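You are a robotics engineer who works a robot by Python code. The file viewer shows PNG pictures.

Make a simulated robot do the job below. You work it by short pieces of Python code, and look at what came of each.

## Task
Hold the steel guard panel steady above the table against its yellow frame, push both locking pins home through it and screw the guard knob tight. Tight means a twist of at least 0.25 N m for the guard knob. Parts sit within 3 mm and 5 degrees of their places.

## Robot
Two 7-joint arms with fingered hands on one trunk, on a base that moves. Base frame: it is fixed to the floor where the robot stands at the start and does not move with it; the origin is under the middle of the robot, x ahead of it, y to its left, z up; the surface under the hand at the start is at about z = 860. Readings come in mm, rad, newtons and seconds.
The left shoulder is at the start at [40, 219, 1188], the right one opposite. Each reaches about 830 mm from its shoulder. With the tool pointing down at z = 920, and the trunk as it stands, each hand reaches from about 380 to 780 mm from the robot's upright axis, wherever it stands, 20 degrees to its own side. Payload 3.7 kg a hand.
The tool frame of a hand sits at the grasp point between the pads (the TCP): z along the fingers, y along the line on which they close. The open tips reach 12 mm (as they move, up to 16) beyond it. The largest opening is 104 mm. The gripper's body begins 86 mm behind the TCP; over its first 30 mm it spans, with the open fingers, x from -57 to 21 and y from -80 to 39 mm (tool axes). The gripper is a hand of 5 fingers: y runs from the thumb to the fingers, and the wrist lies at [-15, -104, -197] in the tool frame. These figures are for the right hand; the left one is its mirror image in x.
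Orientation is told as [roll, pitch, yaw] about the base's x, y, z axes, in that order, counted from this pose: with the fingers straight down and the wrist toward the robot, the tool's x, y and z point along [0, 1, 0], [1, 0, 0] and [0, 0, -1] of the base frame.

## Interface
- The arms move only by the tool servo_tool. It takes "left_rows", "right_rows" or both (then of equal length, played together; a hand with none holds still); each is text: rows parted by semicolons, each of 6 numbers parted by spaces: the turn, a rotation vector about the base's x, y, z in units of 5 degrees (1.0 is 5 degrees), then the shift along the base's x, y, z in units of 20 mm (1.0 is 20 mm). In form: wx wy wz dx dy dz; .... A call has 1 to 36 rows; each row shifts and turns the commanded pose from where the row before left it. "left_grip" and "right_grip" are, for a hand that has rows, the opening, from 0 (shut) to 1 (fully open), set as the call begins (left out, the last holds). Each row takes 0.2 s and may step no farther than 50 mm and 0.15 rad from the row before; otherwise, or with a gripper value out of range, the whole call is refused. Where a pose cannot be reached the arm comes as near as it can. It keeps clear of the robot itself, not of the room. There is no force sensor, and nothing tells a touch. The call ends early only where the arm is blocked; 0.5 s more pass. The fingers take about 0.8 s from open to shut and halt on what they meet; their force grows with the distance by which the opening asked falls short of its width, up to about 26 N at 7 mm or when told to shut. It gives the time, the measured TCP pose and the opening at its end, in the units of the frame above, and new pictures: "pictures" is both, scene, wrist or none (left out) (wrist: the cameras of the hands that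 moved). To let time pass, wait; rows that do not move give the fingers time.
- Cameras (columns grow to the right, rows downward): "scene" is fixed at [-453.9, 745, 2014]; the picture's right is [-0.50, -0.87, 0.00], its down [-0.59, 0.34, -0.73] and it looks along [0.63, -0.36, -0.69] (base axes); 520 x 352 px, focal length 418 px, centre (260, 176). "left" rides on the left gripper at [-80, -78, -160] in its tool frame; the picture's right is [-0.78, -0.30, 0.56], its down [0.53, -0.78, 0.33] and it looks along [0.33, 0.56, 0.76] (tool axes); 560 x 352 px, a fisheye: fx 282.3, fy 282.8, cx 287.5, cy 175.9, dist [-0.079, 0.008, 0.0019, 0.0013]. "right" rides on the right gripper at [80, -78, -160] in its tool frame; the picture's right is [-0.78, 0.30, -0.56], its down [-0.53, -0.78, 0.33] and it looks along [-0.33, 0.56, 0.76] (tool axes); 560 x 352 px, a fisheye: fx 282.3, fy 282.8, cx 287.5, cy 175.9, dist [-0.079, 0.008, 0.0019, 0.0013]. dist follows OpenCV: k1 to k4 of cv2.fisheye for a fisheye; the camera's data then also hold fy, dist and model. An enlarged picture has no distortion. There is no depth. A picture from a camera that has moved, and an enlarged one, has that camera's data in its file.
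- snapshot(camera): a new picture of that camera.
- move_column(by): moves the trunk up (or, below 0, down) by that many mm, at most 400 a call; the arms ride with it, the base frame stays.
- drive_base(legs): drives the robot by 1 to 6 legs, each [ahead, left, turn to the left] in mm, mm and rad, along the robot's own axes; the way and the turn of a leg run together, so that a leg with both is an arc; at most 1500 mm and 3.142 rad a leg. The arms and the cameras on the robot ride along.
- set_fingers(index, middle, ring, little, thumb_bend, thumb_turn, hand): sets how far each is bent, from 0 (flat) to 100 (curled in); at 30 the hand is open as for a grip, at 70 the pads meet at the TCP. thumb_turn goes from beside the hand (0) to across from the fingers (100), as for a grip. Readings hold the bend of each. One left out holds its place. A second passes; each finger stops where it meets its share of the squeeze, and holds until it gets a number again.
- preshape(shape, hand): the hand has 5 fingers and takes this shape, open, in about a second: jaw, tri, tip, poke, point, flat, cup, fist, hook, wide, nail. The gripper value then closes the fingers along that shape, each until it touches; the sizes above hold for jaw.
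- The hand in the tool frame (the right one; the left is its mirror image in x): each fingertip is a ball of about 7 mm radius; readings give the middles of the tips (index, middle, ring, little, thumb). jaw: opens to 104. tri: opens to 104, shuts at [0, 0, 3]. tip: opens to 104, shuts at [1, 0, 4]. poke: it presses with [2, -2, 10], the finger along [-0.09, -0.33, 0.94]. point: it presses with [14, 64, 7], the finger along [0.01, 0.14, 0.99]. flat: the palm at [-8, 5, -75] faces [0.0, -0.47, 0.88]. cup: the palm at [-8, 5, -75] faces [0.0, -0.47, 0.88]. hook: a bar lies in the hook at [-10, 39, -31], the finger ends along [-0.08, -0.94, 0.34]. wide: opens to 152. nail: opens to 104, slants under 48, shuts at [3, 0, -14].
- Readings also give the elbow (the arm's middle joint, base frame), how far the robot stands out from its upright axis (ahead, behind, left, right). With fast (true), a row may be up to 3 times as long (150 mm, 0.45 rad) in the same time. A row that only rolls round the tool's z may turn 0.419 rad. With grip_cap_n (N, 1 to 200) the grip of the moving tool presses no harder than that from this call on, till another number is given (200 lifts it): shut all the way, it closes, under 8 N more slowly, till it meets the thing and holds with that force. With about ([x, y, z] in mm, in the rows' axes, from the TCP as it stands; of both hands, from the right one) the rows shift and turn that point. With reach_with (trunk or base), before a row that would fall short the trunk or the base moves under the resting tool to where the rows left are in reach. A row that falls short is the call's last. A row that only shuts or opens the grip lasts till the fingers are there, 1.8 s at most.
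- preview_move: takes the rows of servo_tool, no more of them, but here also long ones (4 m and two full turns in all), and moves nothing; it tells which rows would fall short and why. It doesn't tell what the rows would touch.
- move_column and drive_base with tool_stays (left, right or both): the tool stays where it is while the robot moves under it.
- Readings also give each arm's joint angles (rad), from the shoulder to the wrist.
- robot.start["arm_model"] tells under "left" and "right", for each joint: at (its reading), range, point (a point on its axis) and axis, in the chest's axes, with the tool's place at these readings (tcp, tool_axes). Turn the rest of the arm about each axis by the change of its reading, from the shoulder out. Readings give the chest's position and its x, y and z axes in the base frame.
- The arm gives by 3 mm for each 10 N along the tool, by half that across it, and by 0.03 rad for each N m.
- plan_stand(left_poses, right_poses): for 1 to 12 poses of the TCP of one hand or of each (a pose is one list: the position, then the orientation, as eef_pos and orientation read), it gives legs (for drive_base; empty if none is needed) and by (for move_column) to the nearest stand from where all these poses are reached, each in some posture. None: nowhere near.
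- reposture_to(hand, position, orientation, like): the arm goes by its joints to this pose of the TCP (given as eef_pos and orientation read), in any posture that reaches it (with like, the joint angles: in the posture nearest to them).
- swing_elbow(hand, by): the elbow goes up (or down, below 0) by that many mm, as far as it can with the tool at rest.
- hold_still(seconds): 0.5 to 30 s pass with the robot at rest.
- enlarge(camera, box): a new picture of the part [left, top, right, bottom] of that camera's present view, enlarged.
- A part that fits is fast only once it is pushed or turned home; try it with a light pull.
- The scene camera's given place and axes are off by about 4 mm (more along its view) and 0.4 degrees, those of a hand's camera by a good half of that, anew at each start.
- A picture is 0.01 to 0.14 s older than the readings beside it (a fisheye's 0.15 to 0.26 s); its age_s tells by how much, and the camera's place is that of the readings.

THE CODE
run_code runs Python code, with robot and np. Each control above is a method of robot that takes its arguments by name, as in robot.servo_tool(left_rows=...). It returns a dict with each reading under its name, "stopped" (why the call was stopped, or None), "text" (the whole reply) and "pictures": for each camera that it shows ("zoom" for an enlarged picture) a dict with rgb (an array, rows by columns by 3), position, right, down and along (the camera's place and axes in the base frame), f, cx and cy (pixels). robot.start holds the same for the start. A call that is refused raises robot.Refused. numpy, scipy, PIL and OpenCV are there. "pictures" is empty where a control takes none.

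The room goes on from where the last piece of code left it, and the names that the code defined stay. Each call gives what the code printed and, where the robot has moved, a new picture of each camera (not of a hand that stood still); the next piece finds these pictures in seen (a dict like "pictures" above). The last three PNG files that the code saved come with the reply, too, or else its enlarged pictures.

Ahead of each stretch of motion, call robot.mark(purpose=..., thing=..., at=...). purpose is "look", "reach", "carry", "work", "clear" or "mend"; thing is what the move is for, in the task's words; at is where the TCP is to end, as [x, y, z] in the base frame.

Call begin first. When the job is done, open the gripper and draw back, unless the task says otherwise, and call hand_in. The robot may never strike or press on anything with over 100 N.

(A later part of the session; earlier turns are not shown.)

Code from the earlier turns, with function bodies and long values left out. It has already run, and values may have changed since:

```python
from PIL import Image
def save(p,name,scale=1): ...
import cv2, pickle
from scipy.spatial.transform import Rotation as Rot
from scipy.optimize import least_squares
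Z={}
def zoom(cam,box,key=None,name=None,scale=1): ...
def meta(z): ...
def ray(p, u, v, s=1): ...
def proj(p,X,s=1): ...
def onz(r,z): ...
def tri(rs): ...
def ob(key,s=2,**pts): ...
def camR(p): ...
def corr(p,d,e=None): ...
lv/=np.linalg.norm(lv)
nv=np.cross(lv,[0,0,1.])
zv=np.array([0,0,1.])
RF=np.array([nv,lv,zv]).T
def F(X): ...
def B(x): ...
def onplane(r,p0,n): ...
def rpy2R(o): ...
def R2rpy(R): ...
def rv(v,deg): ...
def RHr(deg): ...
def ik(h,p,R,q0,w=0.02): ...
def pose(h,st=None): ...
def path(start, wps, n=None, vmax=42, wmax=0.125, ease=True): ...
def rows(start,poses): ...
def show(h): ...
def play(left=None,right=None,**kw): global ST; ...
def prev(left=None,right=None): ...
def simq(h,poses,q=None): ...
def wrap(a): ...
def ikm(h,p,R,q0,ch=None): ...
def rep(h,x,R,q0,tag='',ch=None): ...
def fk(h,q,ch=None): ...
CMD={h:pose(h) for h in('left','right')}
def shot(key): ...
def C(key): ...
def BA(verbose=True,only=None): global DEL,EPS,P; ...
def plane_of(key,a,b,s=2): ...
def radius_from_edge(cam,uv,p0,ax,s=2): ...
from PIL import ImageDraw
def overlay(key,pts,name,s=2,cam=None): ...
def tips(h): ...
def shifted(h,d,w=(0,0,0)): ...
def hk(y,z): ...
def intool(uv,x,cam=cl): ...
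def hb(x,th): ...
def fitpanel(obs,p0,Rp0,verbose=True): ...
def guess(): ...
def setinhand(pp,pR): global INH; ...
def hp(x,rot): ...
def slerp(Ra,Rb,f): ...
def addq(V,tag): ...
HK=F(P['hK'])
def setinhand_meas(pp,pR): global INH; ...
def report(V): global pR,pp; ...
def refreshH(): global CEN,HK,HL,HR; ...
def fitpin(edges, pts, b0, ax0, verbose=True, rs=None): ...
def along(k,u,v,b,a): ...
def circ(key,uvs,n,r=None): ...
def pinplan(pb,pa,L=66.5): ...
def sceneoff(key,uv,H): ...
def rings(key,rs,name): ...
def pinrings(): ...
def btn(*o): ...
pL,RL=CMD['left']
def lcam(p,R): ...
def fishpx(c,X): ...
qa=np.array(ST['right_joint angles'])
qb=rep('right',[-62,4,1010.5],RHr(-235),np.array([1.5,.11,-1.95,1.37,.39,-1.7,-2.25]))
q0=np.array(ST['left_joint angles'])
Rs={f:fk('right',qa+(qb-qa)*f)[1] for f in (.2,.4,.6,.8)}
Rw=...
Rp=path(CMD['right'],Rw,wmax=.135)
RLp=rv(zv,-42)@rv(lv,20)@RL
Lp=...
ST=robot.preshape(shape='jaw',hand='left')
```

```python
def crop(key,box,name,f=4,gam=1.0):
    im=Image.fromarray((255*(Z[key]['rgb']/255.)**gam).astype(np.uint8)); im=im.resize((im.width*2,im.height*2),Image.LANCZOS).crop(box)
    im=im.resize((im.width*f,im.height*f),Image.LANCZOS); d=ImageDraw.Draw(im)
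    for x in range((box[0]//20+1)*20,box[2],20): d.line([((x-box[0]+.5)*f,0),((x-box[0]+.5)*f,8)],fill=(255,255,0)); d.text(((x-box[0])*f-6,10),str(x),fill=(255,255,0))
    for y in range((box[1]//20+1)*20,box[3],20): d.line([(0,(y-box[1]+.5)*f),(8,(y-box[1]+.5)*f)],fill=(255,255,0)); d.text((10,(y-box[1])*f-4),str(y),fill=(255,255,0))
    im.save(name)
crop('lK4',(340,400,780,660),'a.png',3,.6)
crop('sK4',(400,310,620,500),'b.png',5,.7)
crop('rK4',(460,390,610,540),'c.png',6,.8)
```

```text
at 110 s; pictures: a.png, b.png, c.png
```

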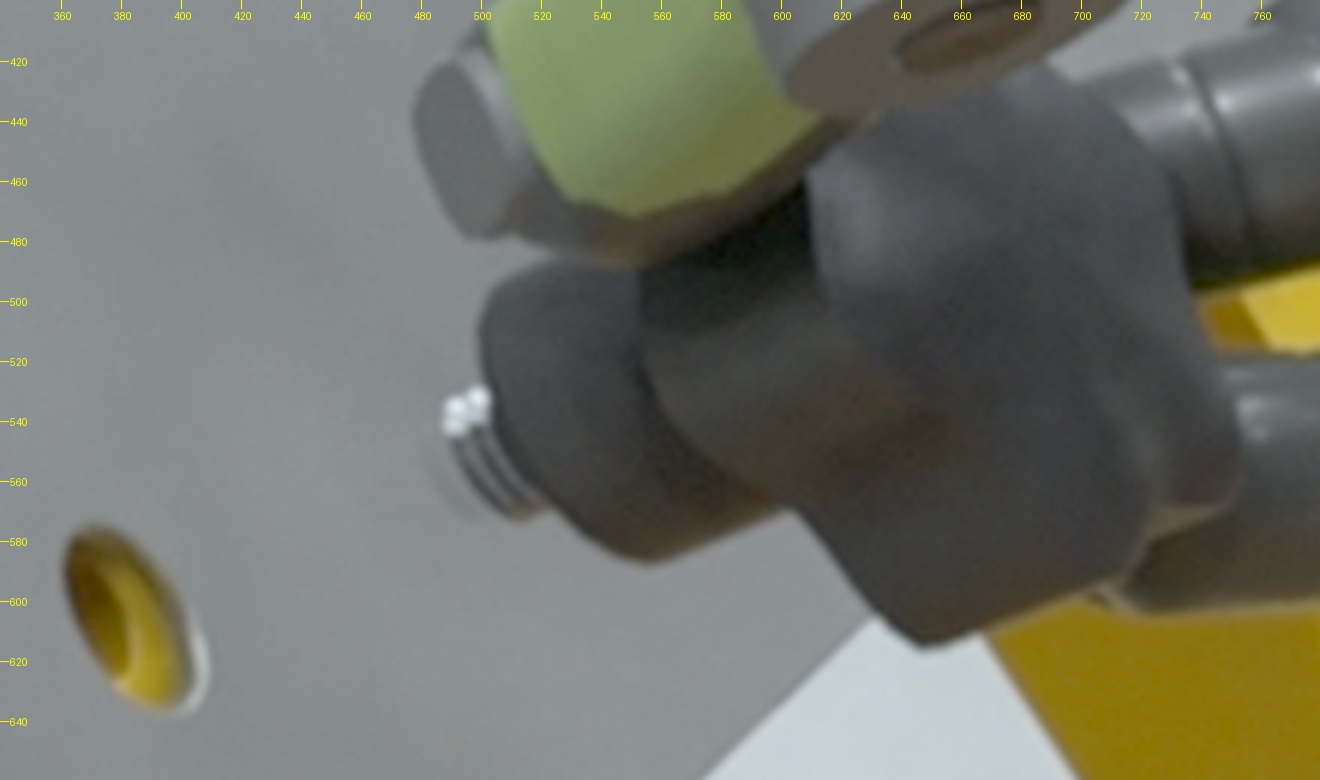

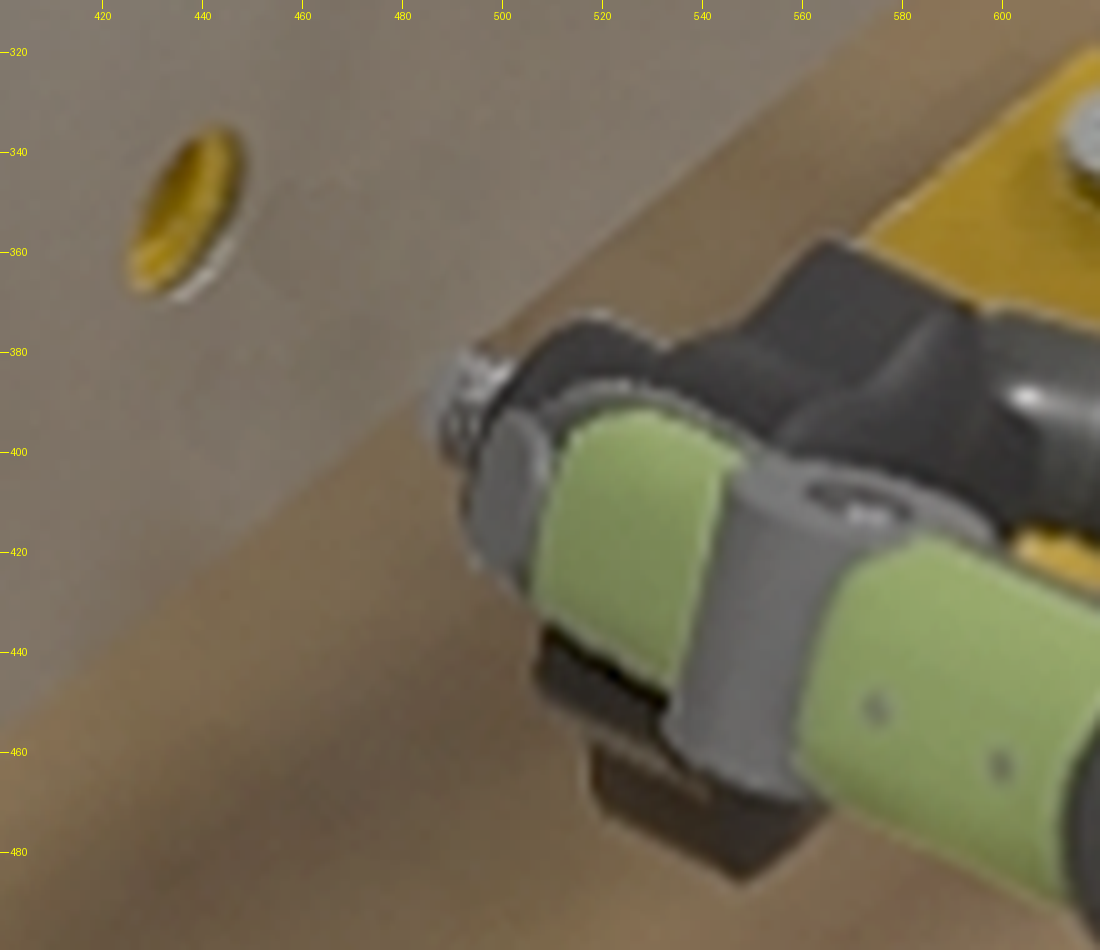

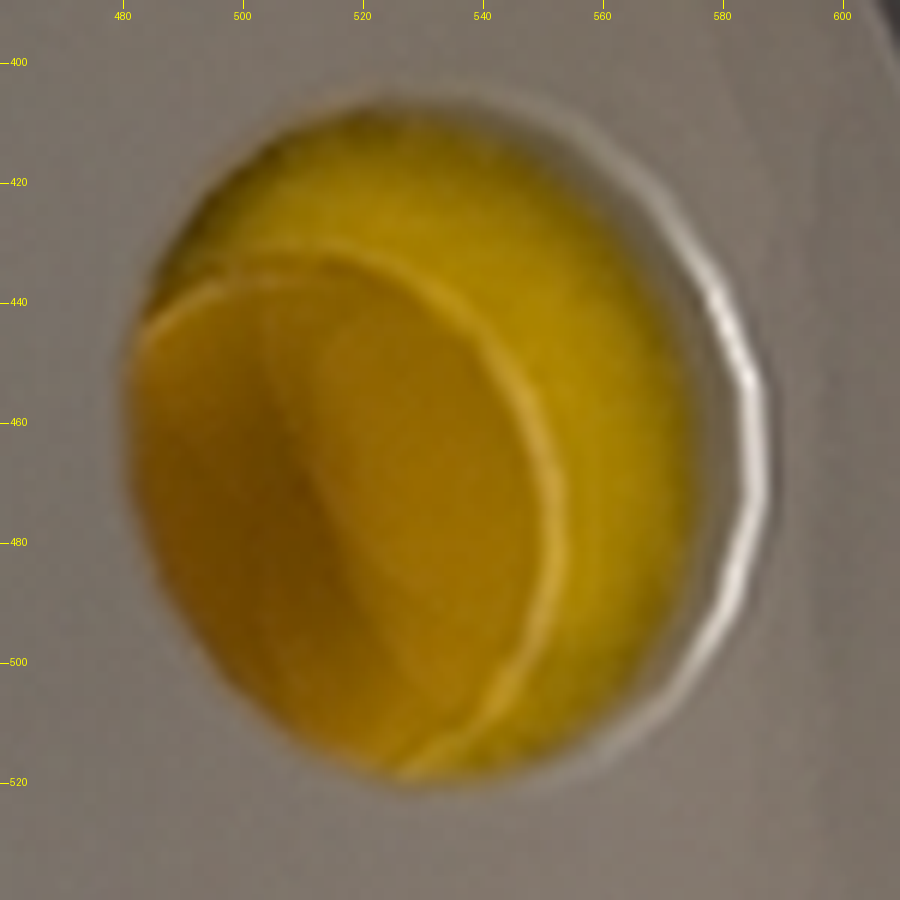

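```python
U={'lK4':(384.7,605.7),'sK4':(436.7,352),'rK4':(533.5,463)}
rs=[ray(C(k),u+.5,v+.5,2) for k,(u,v) in U.items()]
PH,e=tri(rs); print('panel hole',F(PH),e)
for k,r in zip(U,rs): print(k,F(onplane(r,B([-6,0,0]),nv)))
print('frame hole (right cam)',circ('rK4',[(484,445),(495,437),(510,433),(522,435),(532,440),(542,450),(549,462),(552,478),(550,492),(543,507),(530,517)],F(PH)[0]+2.2))
print('panel hole (right cam)',circ('rK4',[(480,460),(485,437),(500,416),(520,405),(540,405),(560,413),(578,435),(587,465),(582,491),(570,509),(550,520),(530,522),(510,515),(493,499),(483,478)],F(PH)[0]))
# cameras shifted so that they agree at the panel hole
def CS(k,ref=None):
    ref=ref or k[0]+'K4'; c=C(k); o,d=ray(C(ref),U[ref][0]+.5,U[ref][1]+.5,2); w=PH-o; c['position']=c['position']+(w-d*(w@d)); return c
T,e=tri([ray(CS('lK4'),491.5,554.5,2),ray(CS('sK4'),491.5,390,2)]); tp,tR=pose('right')
print('tip',F(T),e,'tool',tR.T@(T-tp))
for k,uv in (('lK4',(491.5,554.5)),('sK4',(491.5,390))):
    o,d=ray(CS(k),*uv,2); print(k,'dir',d@RF)
# lobes of the top face in the right camera, on tool plane z=-1
L=[(668,298),(825,188),(997,292),(1028,512),(690,550)]
for z in (-3,-1,1):
    X=np.array([tR.T@(onplane(ray(CS('rK4'),u,v,2),tp+z*tR[:,2],tR[:,2])-tp) for u,v in L])[:,:2]
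    s=least_squares(lambda x:np.linalg.norm(X-x[:2],axis=1)-x[2],[0,0,20]); print(z,s.x,s.fun.round(1),np.degrees(np.arctan2(*(X-s.x[:2]).T[::-1])).round(0))
```

```text
panel hole [  -3.      1.54 1007.84] [0.6, 1.0, 0.6]
lK4 [  -6.      7.72 1008.98]
sK4 [  -6.      4.71 1010.1 ]
rK4 [  -6.      1.39 1009.94]
frame hole (right cam) [   1.98 1009.75    4.53]
panel hole (right cam) [   1.1  1008.22    6.12]
tip [ -28.76    7.7  1009.22] [0.5, 0.5] tool [-2.8  -2.13 32.69]
lK4 dir [ 0.47 -0.88 -0.12]
sK4 dir [ 0.48 -0.62 -0.62]
-3 [-0.8  -3.   19.34] [-0.2 -0.2  0.5 -0.4  0.3] [  1.  60. 119. 178. -60.]
-1 [-1.89 -2.01 19.59] [-0.2 -0.2  0.5 -0.4  0.3] [  1.  60. 119. 178. -60.]
1 [-2.99 -1.01 19.84] [-0.2 -0.2  0.5 -0.4  0.3] [  1.  60. 119. 178. -60.]
at 110 s; pictures: none, as the robot has not moved
```

```python
PH=onplane(ray(C('rK4'),534,463.5,2),B([-5.5,0,0]),nv); print(F(PH))
def circS(key,uvs,n,r=None):
    X=np.array([F(onplane(ray(CS(key),u+.5,v+.5,2),B([n,0,0]),nv))[1:] for u,v in uvs])
    s=least_squares(lambda x: np.linalg.norm(X-x[:2],axis=1)-(r or x[2]),[*X.mean(0)+[2,2],5]); return s.x
for th in (1.5,2.0,2.5):
    print(th,'r',circS('rK4',[(484,445),(495,437),(510,433),(522,435),(532,440),(542,450),(549,462),(552,478),(550,492),(543,507),(530,517)],-5.5+th),
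     'l',circS('lK4',[(365,583),(372,589),(378,598),(382,608),(383.5,617),(382,624),(379,628)],-5.5+th,4.45),
     's',circS('sK4',[(440,338),(440.5,343),(438.5,349),(435,354),(430,357.5),(427,358.5)],-5.5+th,4.45))
# knob model: top centre b, axis a; rings at depth s with radius r
def ringres(k,uv,c,a,r):
    X=onplane(ray(CS(k),uv[0]+.5,uv[1]+.5,2),c,a); return np.linalg.norm(X-c)-r
tp,tR=pose('right')
def un(x):
    a=tR@np.array([x[3],x[4],1.]); return tp+tR@x[:3],a/np.linalg.norm(a)
def lobe(x,i,s):
    b,a=un(x); e1=tR[:,0]-a*(a@tR[:,0]); e1/=np.linalg.norm(e1); e2=np.cross(a,e1); t=np.radians(60*i)+x[5]
    return b+s*a+x[6]*(np.cos(t)*e1+np.sin(t)*e2)
def ptres(k,uv,X): o,d=ray(CS(k),uv[0]+.5,uv[1]+.5,2); return list(np.cross(X-o,d))
def res(x):
    b,a=un(x); r=[]
    for i,uv in zip((0,1,2,3,5),L): r+=ptres('rK4',uv,lobe(x,i,0))
    for uv in [(499,512),(502,527),(509,543),(520,560),(534,577),(545,585),(501,502),(510,492)]: r.append(.6*ringres('lK4',uv,b+x[7]*a,a,x[8]))
    for uv in [(565,584),(580,578),(598,571)]: r.append(abs(radius_from_edge(CS('lK4'),(uv[0]+.5,uv[1]+.5),b,a))-x[8])
    for uv in [(492,408),(496,396),(503,386),(511,377),(518,373.5)]: r.append(.5*ringres('sK4',uv,b+x[7]*a,a,x[8]))
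    for uv in [(524,374.5),(531,378.5)]: r.append(abs(radius_from_edge(CS('sK4'),(uv[0]+.5,uv[1]+.5),b,a))-x[8])
    r+=ptres('lK4',(491.5,554.5),b+x[9]*a); r+=ptres('sK4',(491.5,390),b+x[9]*a)
    r+=[(x[7]-23.5)*.5,(x[6]-19.7)*2]
    return np.array(r)
s=least_squares(res,[-2,-2,-1,0,0,0,19.7,23,10,31]); print(s.x,s.fun.round(1))
kb,ka=un(s.x); print('top',F(kb),'axis',ka@RF,'tip',F(kb+s.x[9]*ka))
KX=s.x.copy()
def rings2(key,rs,name,box,f=3,gam=.6):
    cam=CS(key); im=Image.fromarray((255*(Z[key]['rgb']/255.)**gam).astype(np.uint8)); im=im.resize((im.width*2,im.height*2),Image.LANCZOS).crop(box); im=im.resize((im.width*f,im.height*f),Image.LANCZOS); d=ImageDraw.Draw(im)
    for c0,ax,r in rs:
        e1=np.cross(ax,[.3,.1,1]);e1/=np.linalg.norm(e1);e2=np.cross(ax,e1)
        d.line([tuple((proj(cam,c0+r*(np.cos(t)*e1+np.sin(t)*e2),2)-box[:2])*f) for t in np.linspace(0,2*np.pi,40)],fill=(0,255,255))
    im.save(name)
rr=[(kb,ka,KX[6]),(kb+10*ka,ka,20),(kb+KX[7]*ka,ka,KX[8]),(kb+KX[9]*ka,ka,3.7),(PH,nv,6)]
rings2('lK4',rr,'a.png',(340,400,780,660)); rings2('sK4',rr,'b.png',(400,310,620,500),5); rings2('rK4',rr,'c.png',(460,150,1060,700),2)
```

```text
[  -5.5     1.34 1009.67]
1.5 r [   2.26 1011.45    4.46] l [   3.65 1011.54    5.  ] s [   1.72 1011.76    5.  ]
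2.0 r [   2.22 1011.19    4.47] l [   2.8  1011.43    5.  ] s [   1.08 1011.12    5.  ]
2.5 r [   2.18 1010.92    4.48] l [   1.95 1011.31    5.  ] s [   0.45 1010.48    5.  ]
[-1.51 -1.68 -0.73  0.01 -0.01 -0.01 19.66 23.95  8.6  31.35] [-0.1  0.1 -0.1  0.2  0.3  0.3 -0.2  0.3 -0.1 -0.4 -0.2 -0.5  0.2 -0.5  0.   0.3  0.3  0.1 -0.1  0.1  0.2  0.2  0.  -0.1 -0.   0.   0.1 -0.1 -0.6 -0.4 -0.2
  0.1 -0.1 -0.3 -0.5  0.5 -0.1  0.4 -0.4  0.2 -0.1]
top [ -62.17    6.61 1010.04] axis [1.   0.   0.01] tip [ -30.82    6.68 1010.38]
at 110 s; pictures: a.png, b.png, c.png
```

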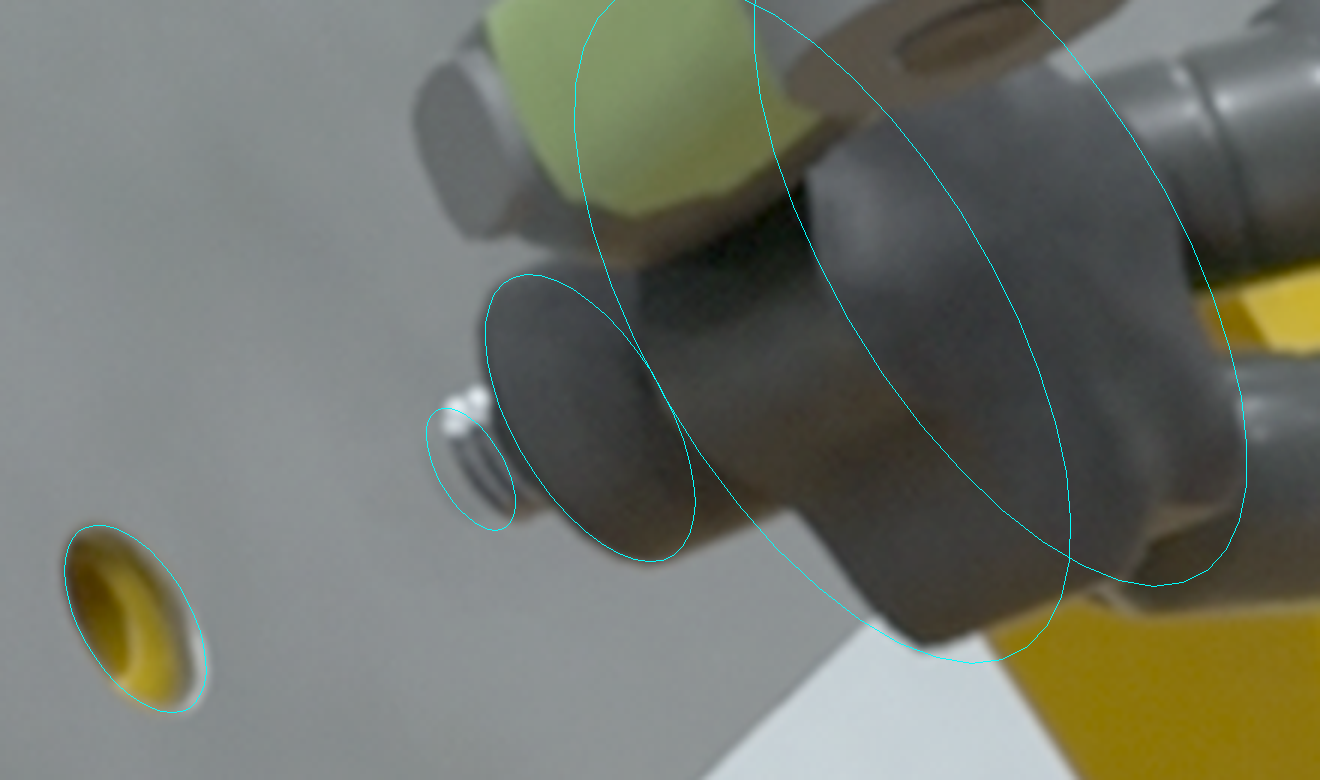

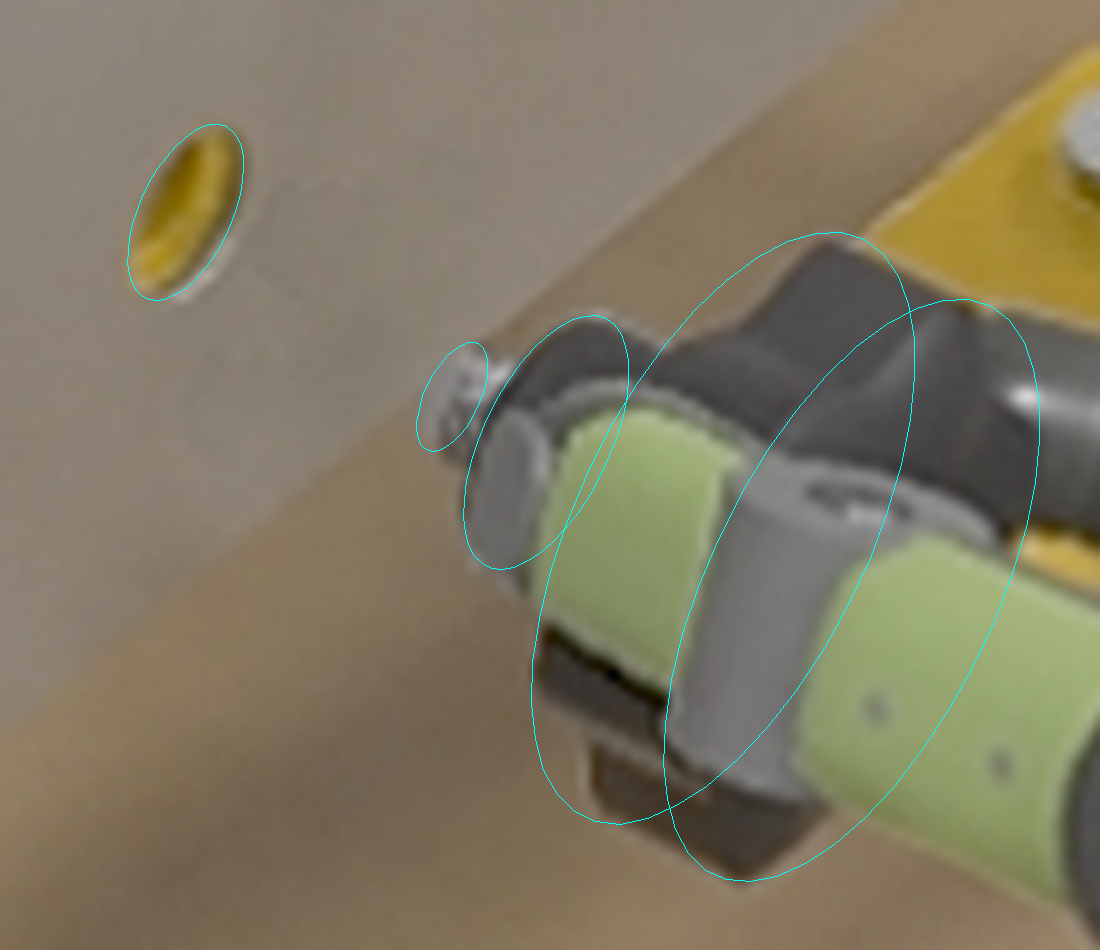

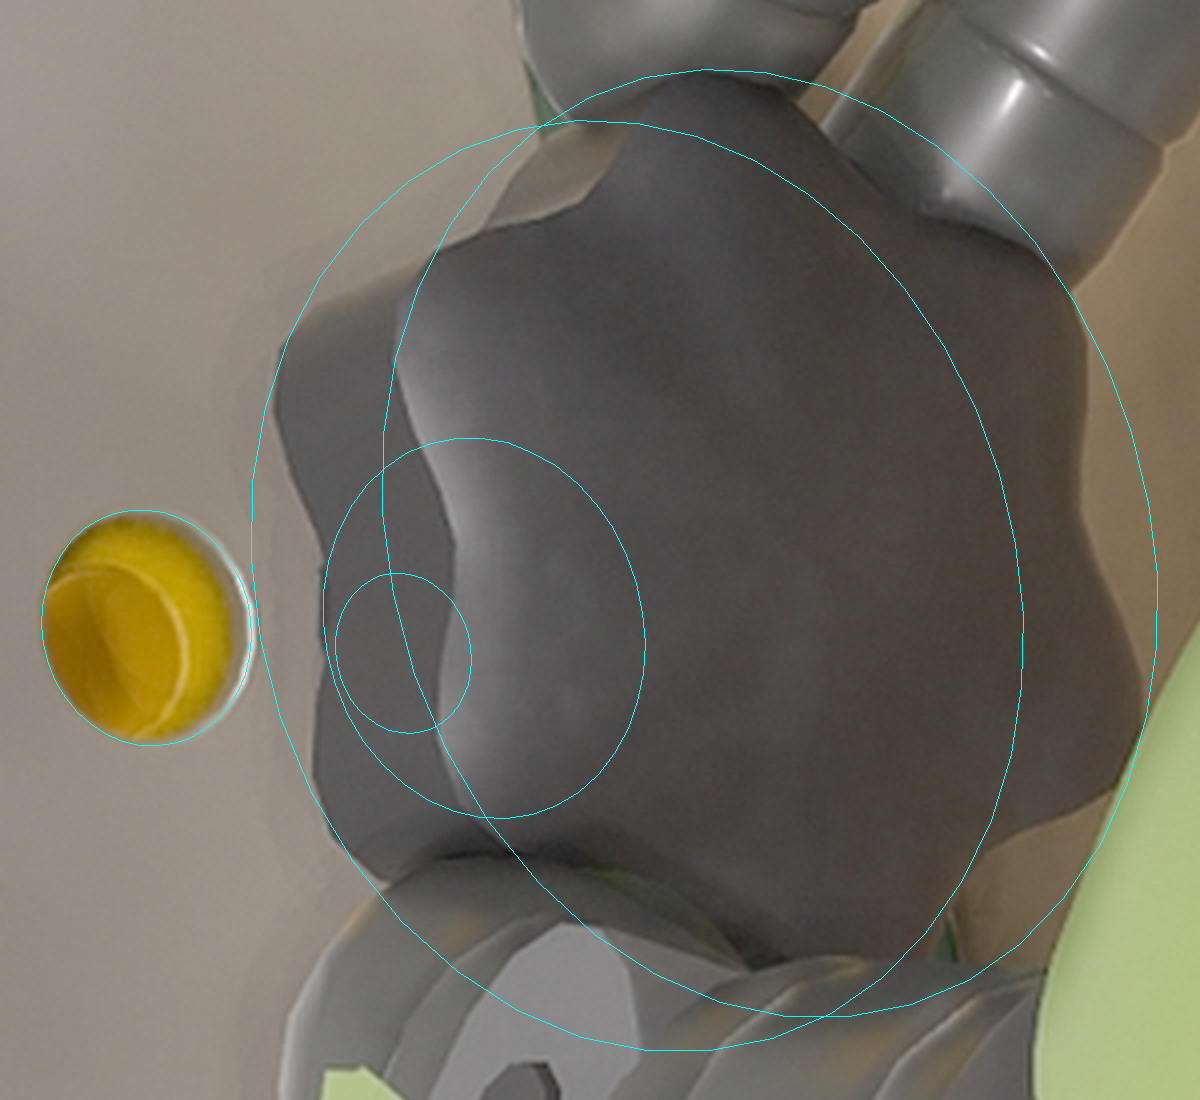

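```python
HKa=np.array([-3.5,2.1,1011.2])
ktip=tR.T@(kb+KX[9]*ka-tp); print(ktip)
EO=np.array([.6,.4,-1.1])
def kpose(roll,ntip,off=None,dl=0,dz=0):
    R=RHr(roll); off=ktip if off is None else off
    return (B(np.array([ntip,HKa[1]+dl,HKa[2]+dz])-EO)-R@off,R)
tg=kpose(-235,-7.5); print(F(tg[0]),F(CMD['right'][0]))
Rp=[kpose(-235,-25,dl=2.2,dz=-.4),kpose(-235,-17,dl=.4),kpose(-235,-11),tg]
robot.mark(purpose='carry',thing='guard knob',at=tg[0].tolist())
play(right=Rp)
print(ST['right_fingertips'])
zoom('scene',[230,110,288,168],'sK5','a.png',2)
zoom('right',[200,180,320,300],'rK5','b.png',2)
zoom('left',[365,130,465,230],'lK5','c.png',2)
def kn(st=None):
    tp,tR=pose('right',st); a=tR@np.array([KX[3],KX[4],1.]); return tp+tR@KX[:3],a/np.linalg.norm(a)
def krings(b,a): return [(b,a,KX[6]),(b+10*a,a,20),(b+KX[7]*a,a,KX[8]),(b+KX[9]*a,a,3.7),(PH,nv,6)]
b,a=kn(); print('tip',F(b+KX[9]*a))
rr=krings(b,a)
rings2('lK5',rr,'a.png',(320,440,680,700)); rings2('sK5',rr,'b.png',(390,290,570,460),5); rings2('rK5',rr,'c.png',(460,150,1060,700),1)
```

```text
[-1.26 -1.96 30.63]
[ -38.73   -0.63 1012.21] [ -62.     4.  1011.5]
right F [ -36.79   -0.05 1010.6 ] err [ 1.94  0.58 -1.61] rot err deg [ 0.18  0.04 -0.04] open 30.0 q [1.646, 0.115, -2.098, 1.475, 0.581, -1.632, -2.054] elbow [-325.1 -146.5 1199.1]
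stopped None clock 111.3 chest [20.5, -45.7, 1186.2]
[[8.0, 20.2, 4.0], [-8.4, 20.9, 3.2], [-25.7, -5.3, -65.7], [-36.6, -5.6, -70.0], [0.5, -25.3, 3.0]]
tip [  -6.16    2.26 1010.68]
at 113 s; pictures: scene, right, a.png, b.png, c.png
```

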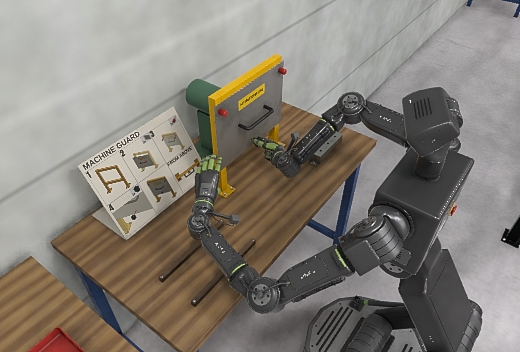

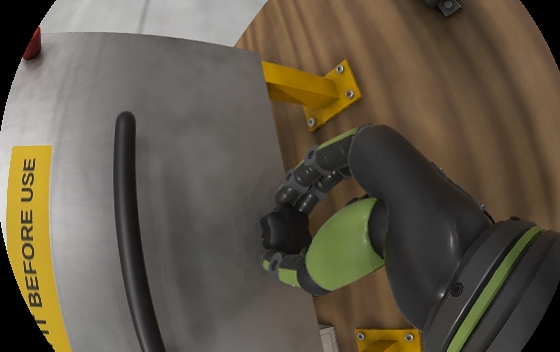

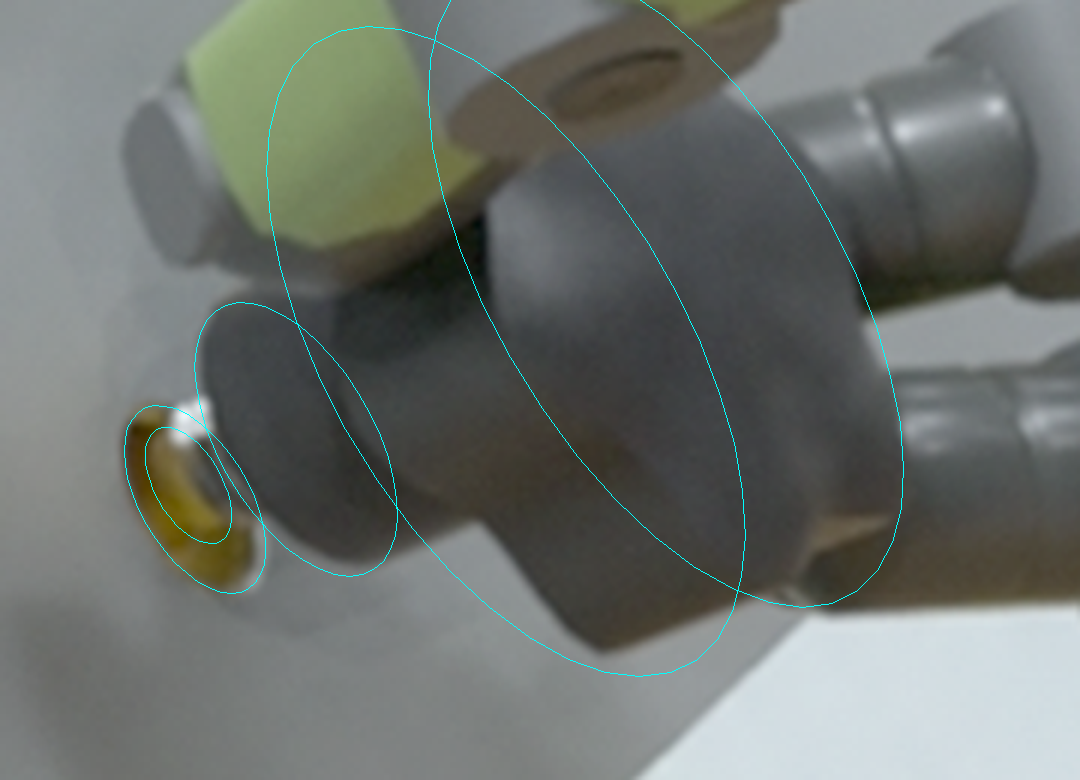

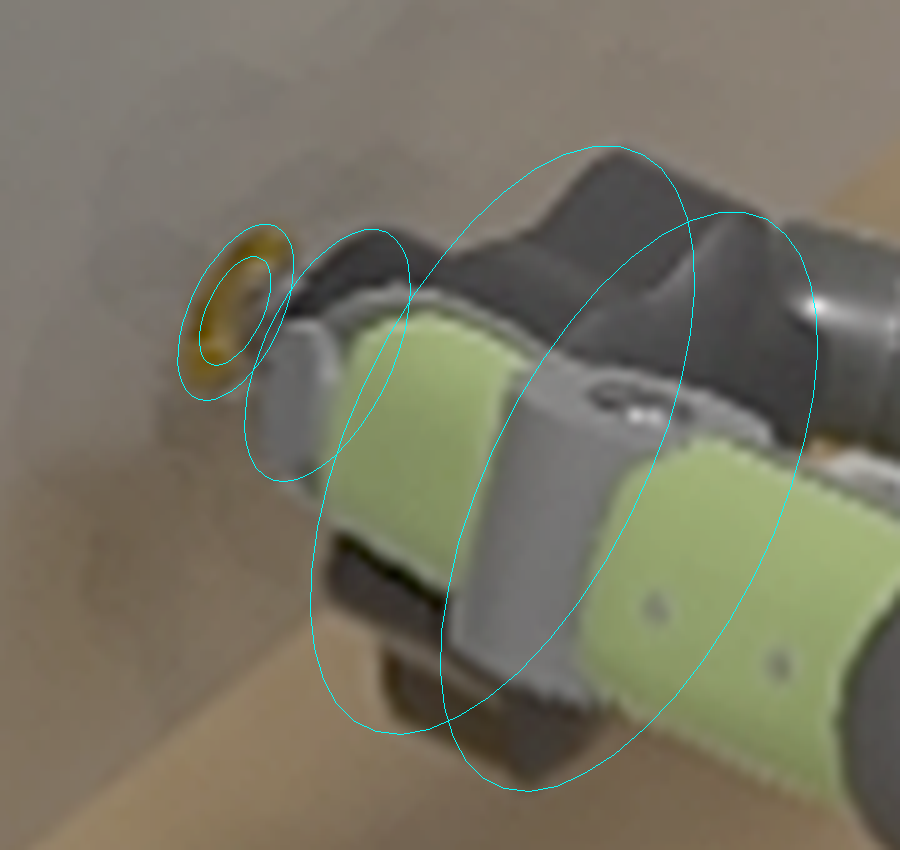

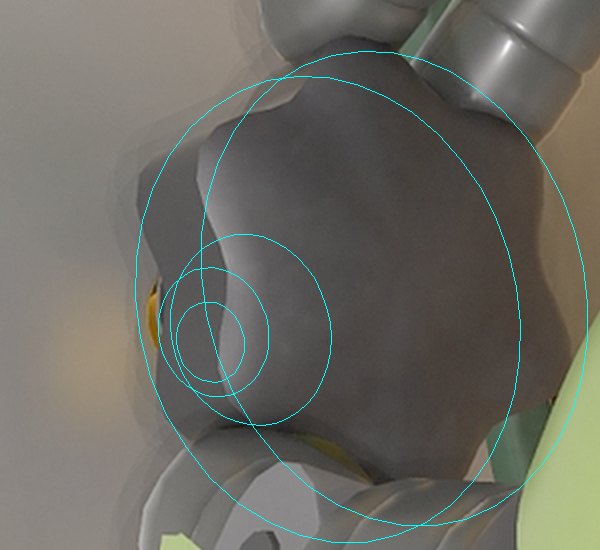

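```python
Rp=[kpose(-235,-5),kpose(-235,-3),kpose(-235,-2)]
ang=np.cumsum([4]+[8.3]*13+[5.1,3]); ang*=120/ang[-1]
Rp+=[kpose(-235+t,-2+.6*t/120) for t in ang]
robot.mark(purpose='work',thing='guard knob',at=Rp[-1][0].tolist())
play(right=Rp)
print(ST['right_fingertips'])
def look(tag):
    zoom('scene',[230,110,288,168],'s'+tag); zoom('right',[200,180,320,300],'r'+tag); zoom('left',[365,130,465,230],'l'+tag)
    # settled tool pose from the right camera's own place
    c=Z['r'+tag]; c0=Z['rK4']; D=camR(c)@camR(c0).T
    R=D@tR; p=np.array(c['position'])+D@(tp-np.array(c0['position']))
    print('settled F',F(p),'err',(p-CMD['right'][0])@RF,'rot',np.degrees(Rot.from_matrix(R@CMD['right'][1].T).as_rotvec())@RF)
    return p,R
p,R=look('K6')
a=R@np.array([KX[3],KX[4],1.]); a/=np.linalg.norm(a); b=p+R@KX[:3]; print('tip',F(b+KX[9]*a))
rr=krings(b,a)
rings2('lK6',rr,'a.png',(320,440,680,700)); rings2('sK6',rr,'b.png',(390,290,570,460),5); rings2('rK6',rr,'c.png',(460,150,1060,700),1)
```

```text
right F [ -31.91    3.94 1007.9 ] err [ 0.72  0.99 -2.42] rot err deg [ 0.08  0.41 -0.  ] open 30.0 q [1.066, 0.684, -1.265, 1.719, 0.302, -0.461, -0.997] elbow [-414.26 -318.01 1069.3 ]
stopped None clock 116.6 chest [20.3, -47.1, 1186.4]
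[[8.0, 20.2, 4.0], [-8.4, 20.9, 3.2], [-25.7, -5.3, -65.7], [-36.6, -5.6, -70.0], [1.0, -24.8, 3.2]]
settled F [ -32.41    4.51 1006.9 ] err [ 0.22  1.57 -3.43] rot [0.01 0.38 0.16]
tip [  -1.77    3.35 1008.67]
at 117 s; pictures: scene, right, a.png, b.png, c.png
```

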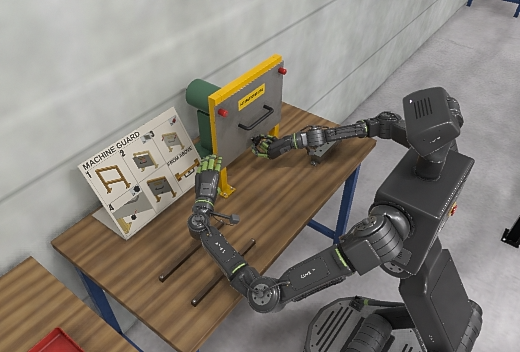

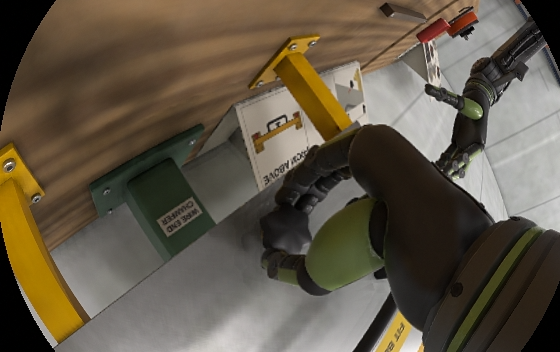

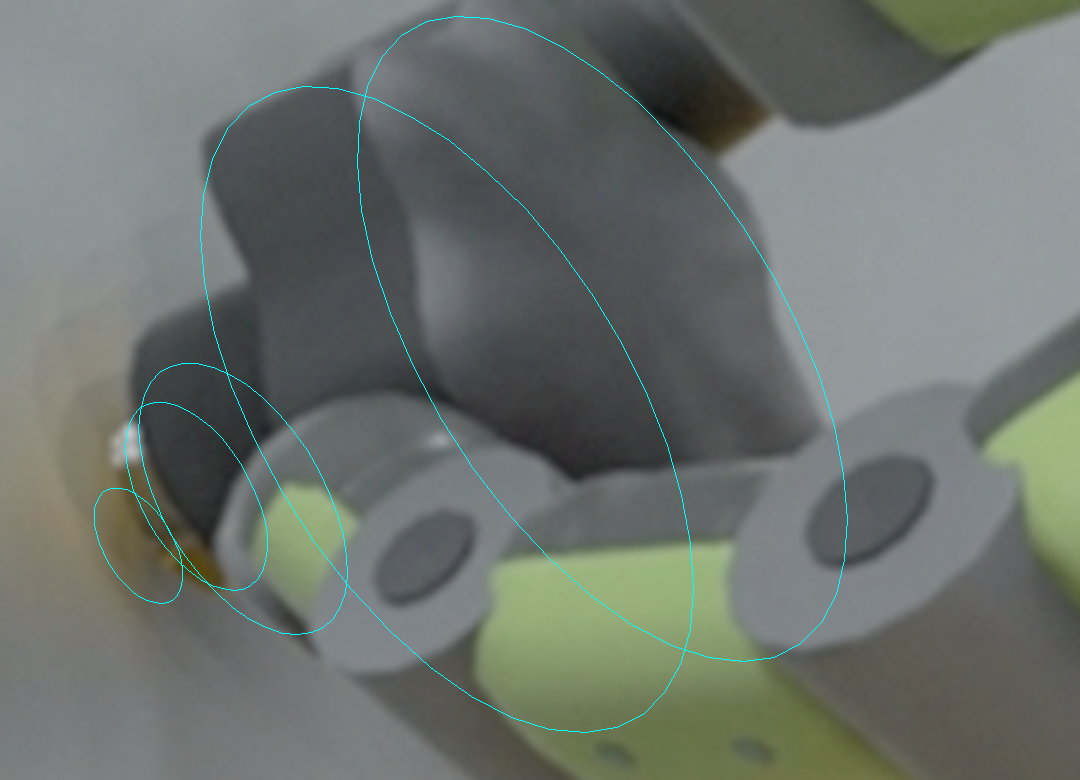

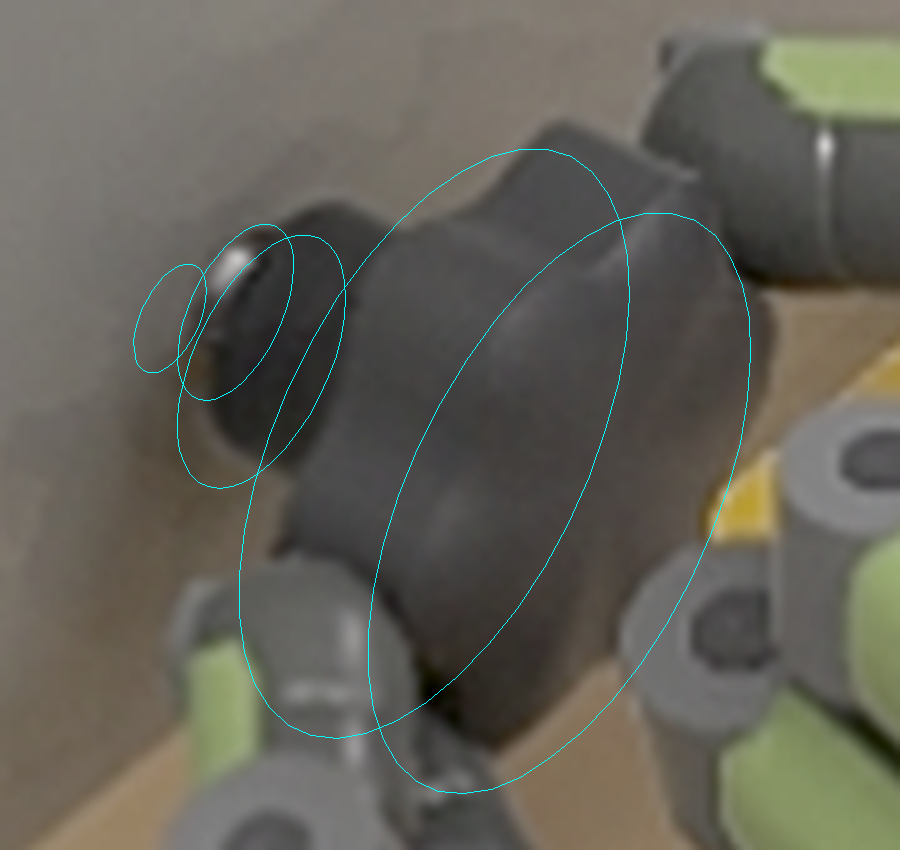

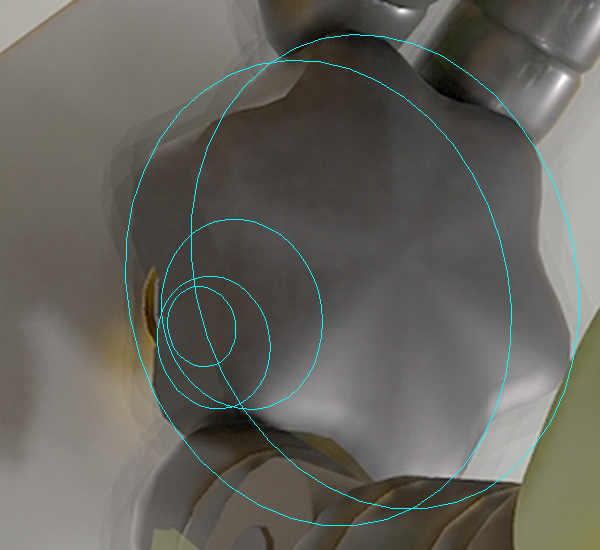

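```python
def fithub(ring,edge,b0=None):
    # hub end centre (3), axis fixed along n
    def res(x):
        c=B(x[:3]); r=[]
        for k,uv in ring: r.append(.6*ringres(k,uv,c,nv,KX[8]))
        for k,uv in edge: r.append(abs(radius_from_edge(CS(k),(uv[0]+.5,uv[1]+.5),c,nv))-KX[8]-.2)
        return np.array(r)
    s=least_squares(res,[-10,2,1011]); print('hub end',s.x,'gap',-5.5-s.x[0],s.fun.round(1)); return s.x
fithub([('lK6',uv) for uv in [(363.3,566.7),(368.3,550),(366.7,586.7),(375,603.3),(383.3,618.3)]]+[('sK6',uv) for uv in [(448,333),(440,341),(434.4,352),(431.6,364),(433,375),(438,381)]],
       [('lK6',(386.7,540.7)),('lK6',(401.7,534.3)),('sK6',(466,334.4)),('sK6',(447,384))])
crop('lK6',(330,440,610,660),'a.png',4,.5); crop('sK6',(400,300,560,450),'b.png',6,.5)
im=np.concatenate([Z['rK5']['rgb'][60:360,220:540],Z['rK6']['rgb'][60:360,220:540]],1); Image.fromarray((255*(im/255.)**.6).astype(np.uint8)).resize((1280,600),Image.LANCZOS).save('c.png')
```

```text
hub end [  -9.66    1.79 1010.83] gap 4.163760167602813 [ 0.4  0.3  0.5  0.3  0.6 -0.3 -0.3 -0.5 -0.6 -0.4  0.2  0.  -0.1 -0.3 -0.6]
at 117 s; pictures: a.png, b.png, c.png
```

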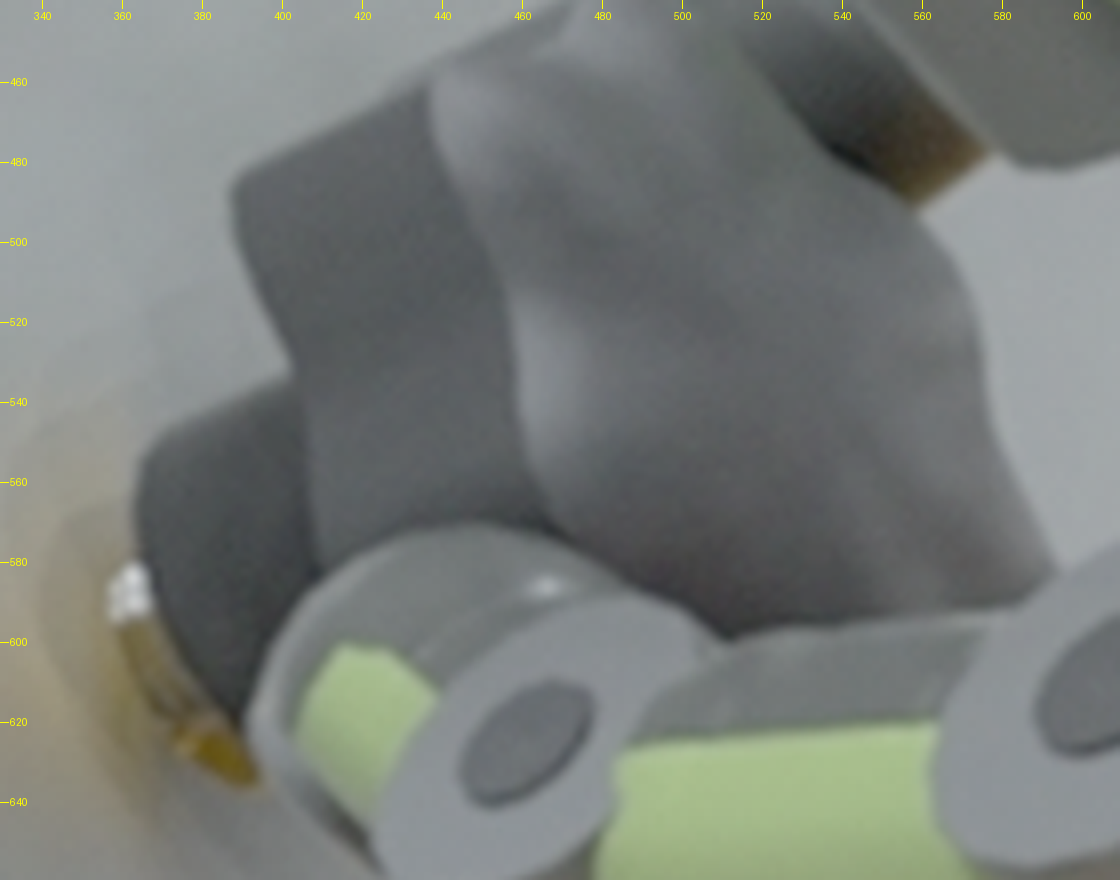

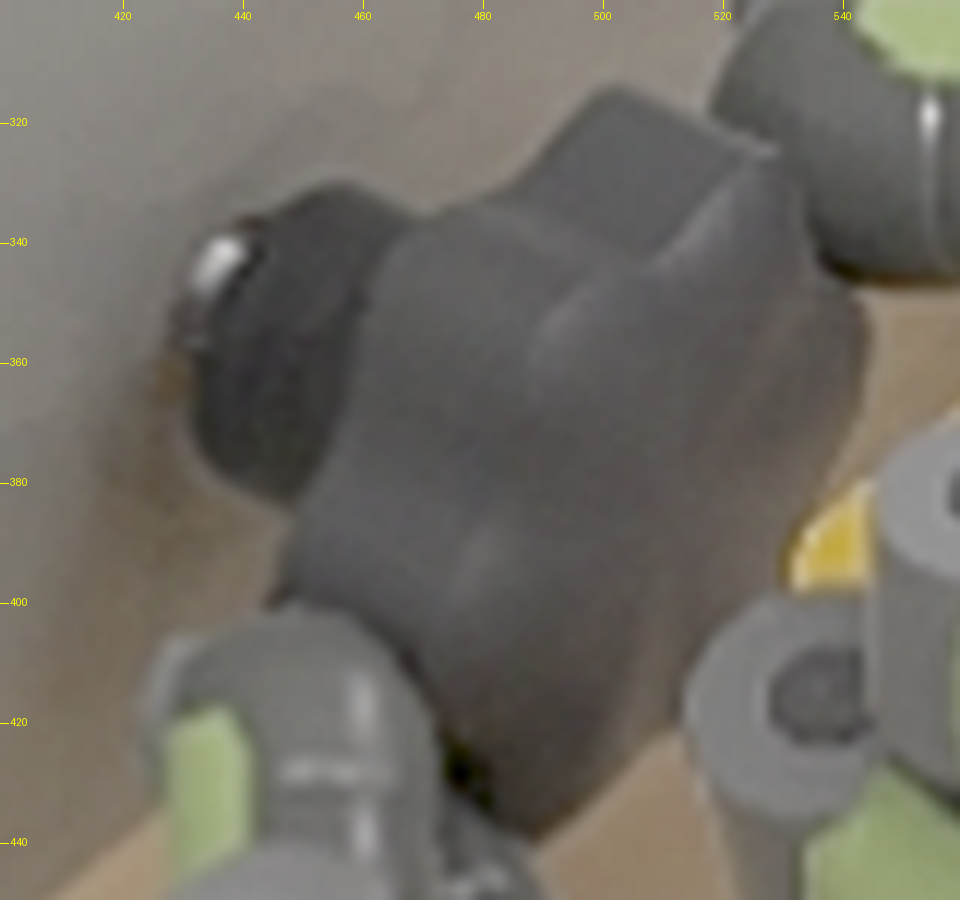

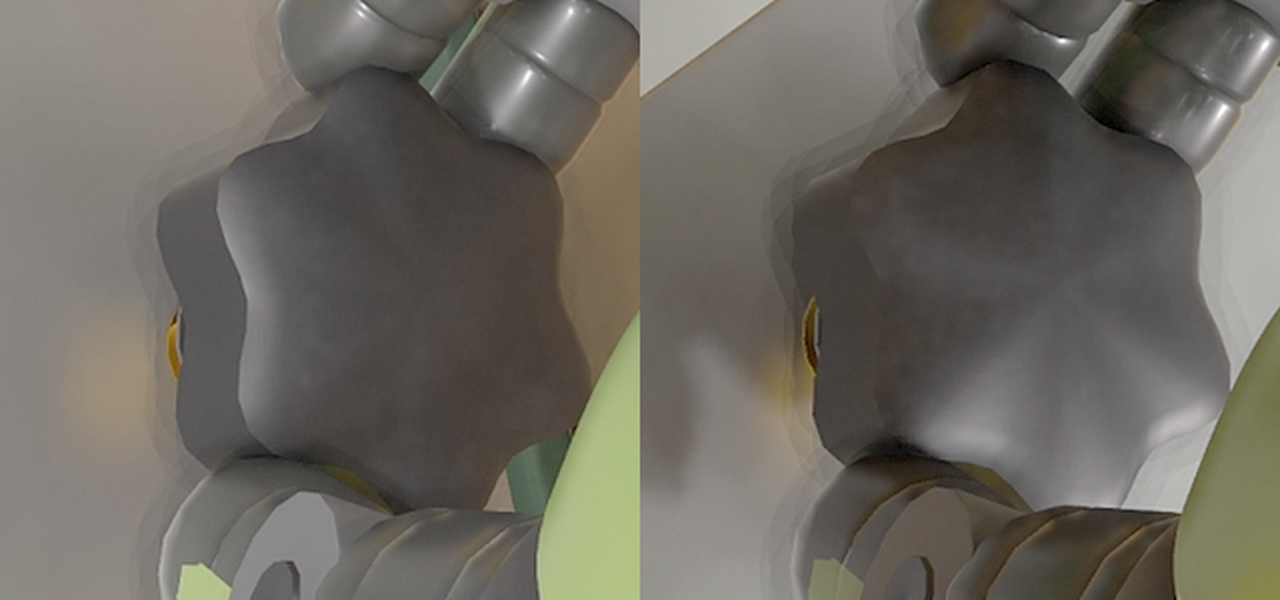

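```python
def gray(k): return cv2.cvtColor(Z[k]['rgb'],cv2.COLOR_RGB2GRAY).astype(np.float32)
def match(k0,k1,box,m=12):
    # box in 2x coords; returns shift (2x px) of the patch from k0 to k1
    a=cv2.resize(gray(k0),None,fx=2,fy=2,interpolation=cv2.INTER_CUBIC); b=cv2.resize(gray(k1),None,fx=2,fy=2,interpolation=cv2.INTER_CUBIC)
    x0,y0,x1,y1=box; r=cv2.matchTemplate(b[y0-m:y1+m,x0-m:x1+m],a[y0:y1,x0:x1],cv2.TM_CCOEFF_NORMED)
    j,i=np.unravel_index(r.argmax(),r.shape); sub=lambda f: .5*(f[0]-f[2])/(f[0]-2*f[1]+f[2])
    dx=sub(r[j,i-1:i+2]) if 0<i<r.shape[1]-1 else 0; dy=sub(r[j-1:j+2,i]) if 0<j<r.shape[0]-1 else 0
    return np.array([i-m+dx,j-m+dy]),r.max()
for k in ('lK5','lK6'):
    print(k,[match('lK4',k,b) for b in [(205,14,300,60),(735,985,815,1040),(790,912,860,960)]], proj(CS(k),PH,2)-U['lK4'])
Image.fromarray(np.concatenate([Z['lK4']['rgb'],Z['lK6']['rgb']],1)).save('a.png')
```

```text
lK5 [(array([-0.06,  0.18]), np.float32(0.99935067)), (array([-0.04,  0.16]), np.float32(0.99648404)), (array([0.15, 0.26]), np.float32(0.993888))] [0.38 0.64]
lK6 [(array([-1.81,  0.1 ]), np.float32(0.999134)), (array([-0.88,  0.21]), np.float32(0.93359345)), (array([-0.94,  0.15]), np.float32(0.9896146))] [ 0.9  -0.46]
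at 117 s; pictures: a.png
```

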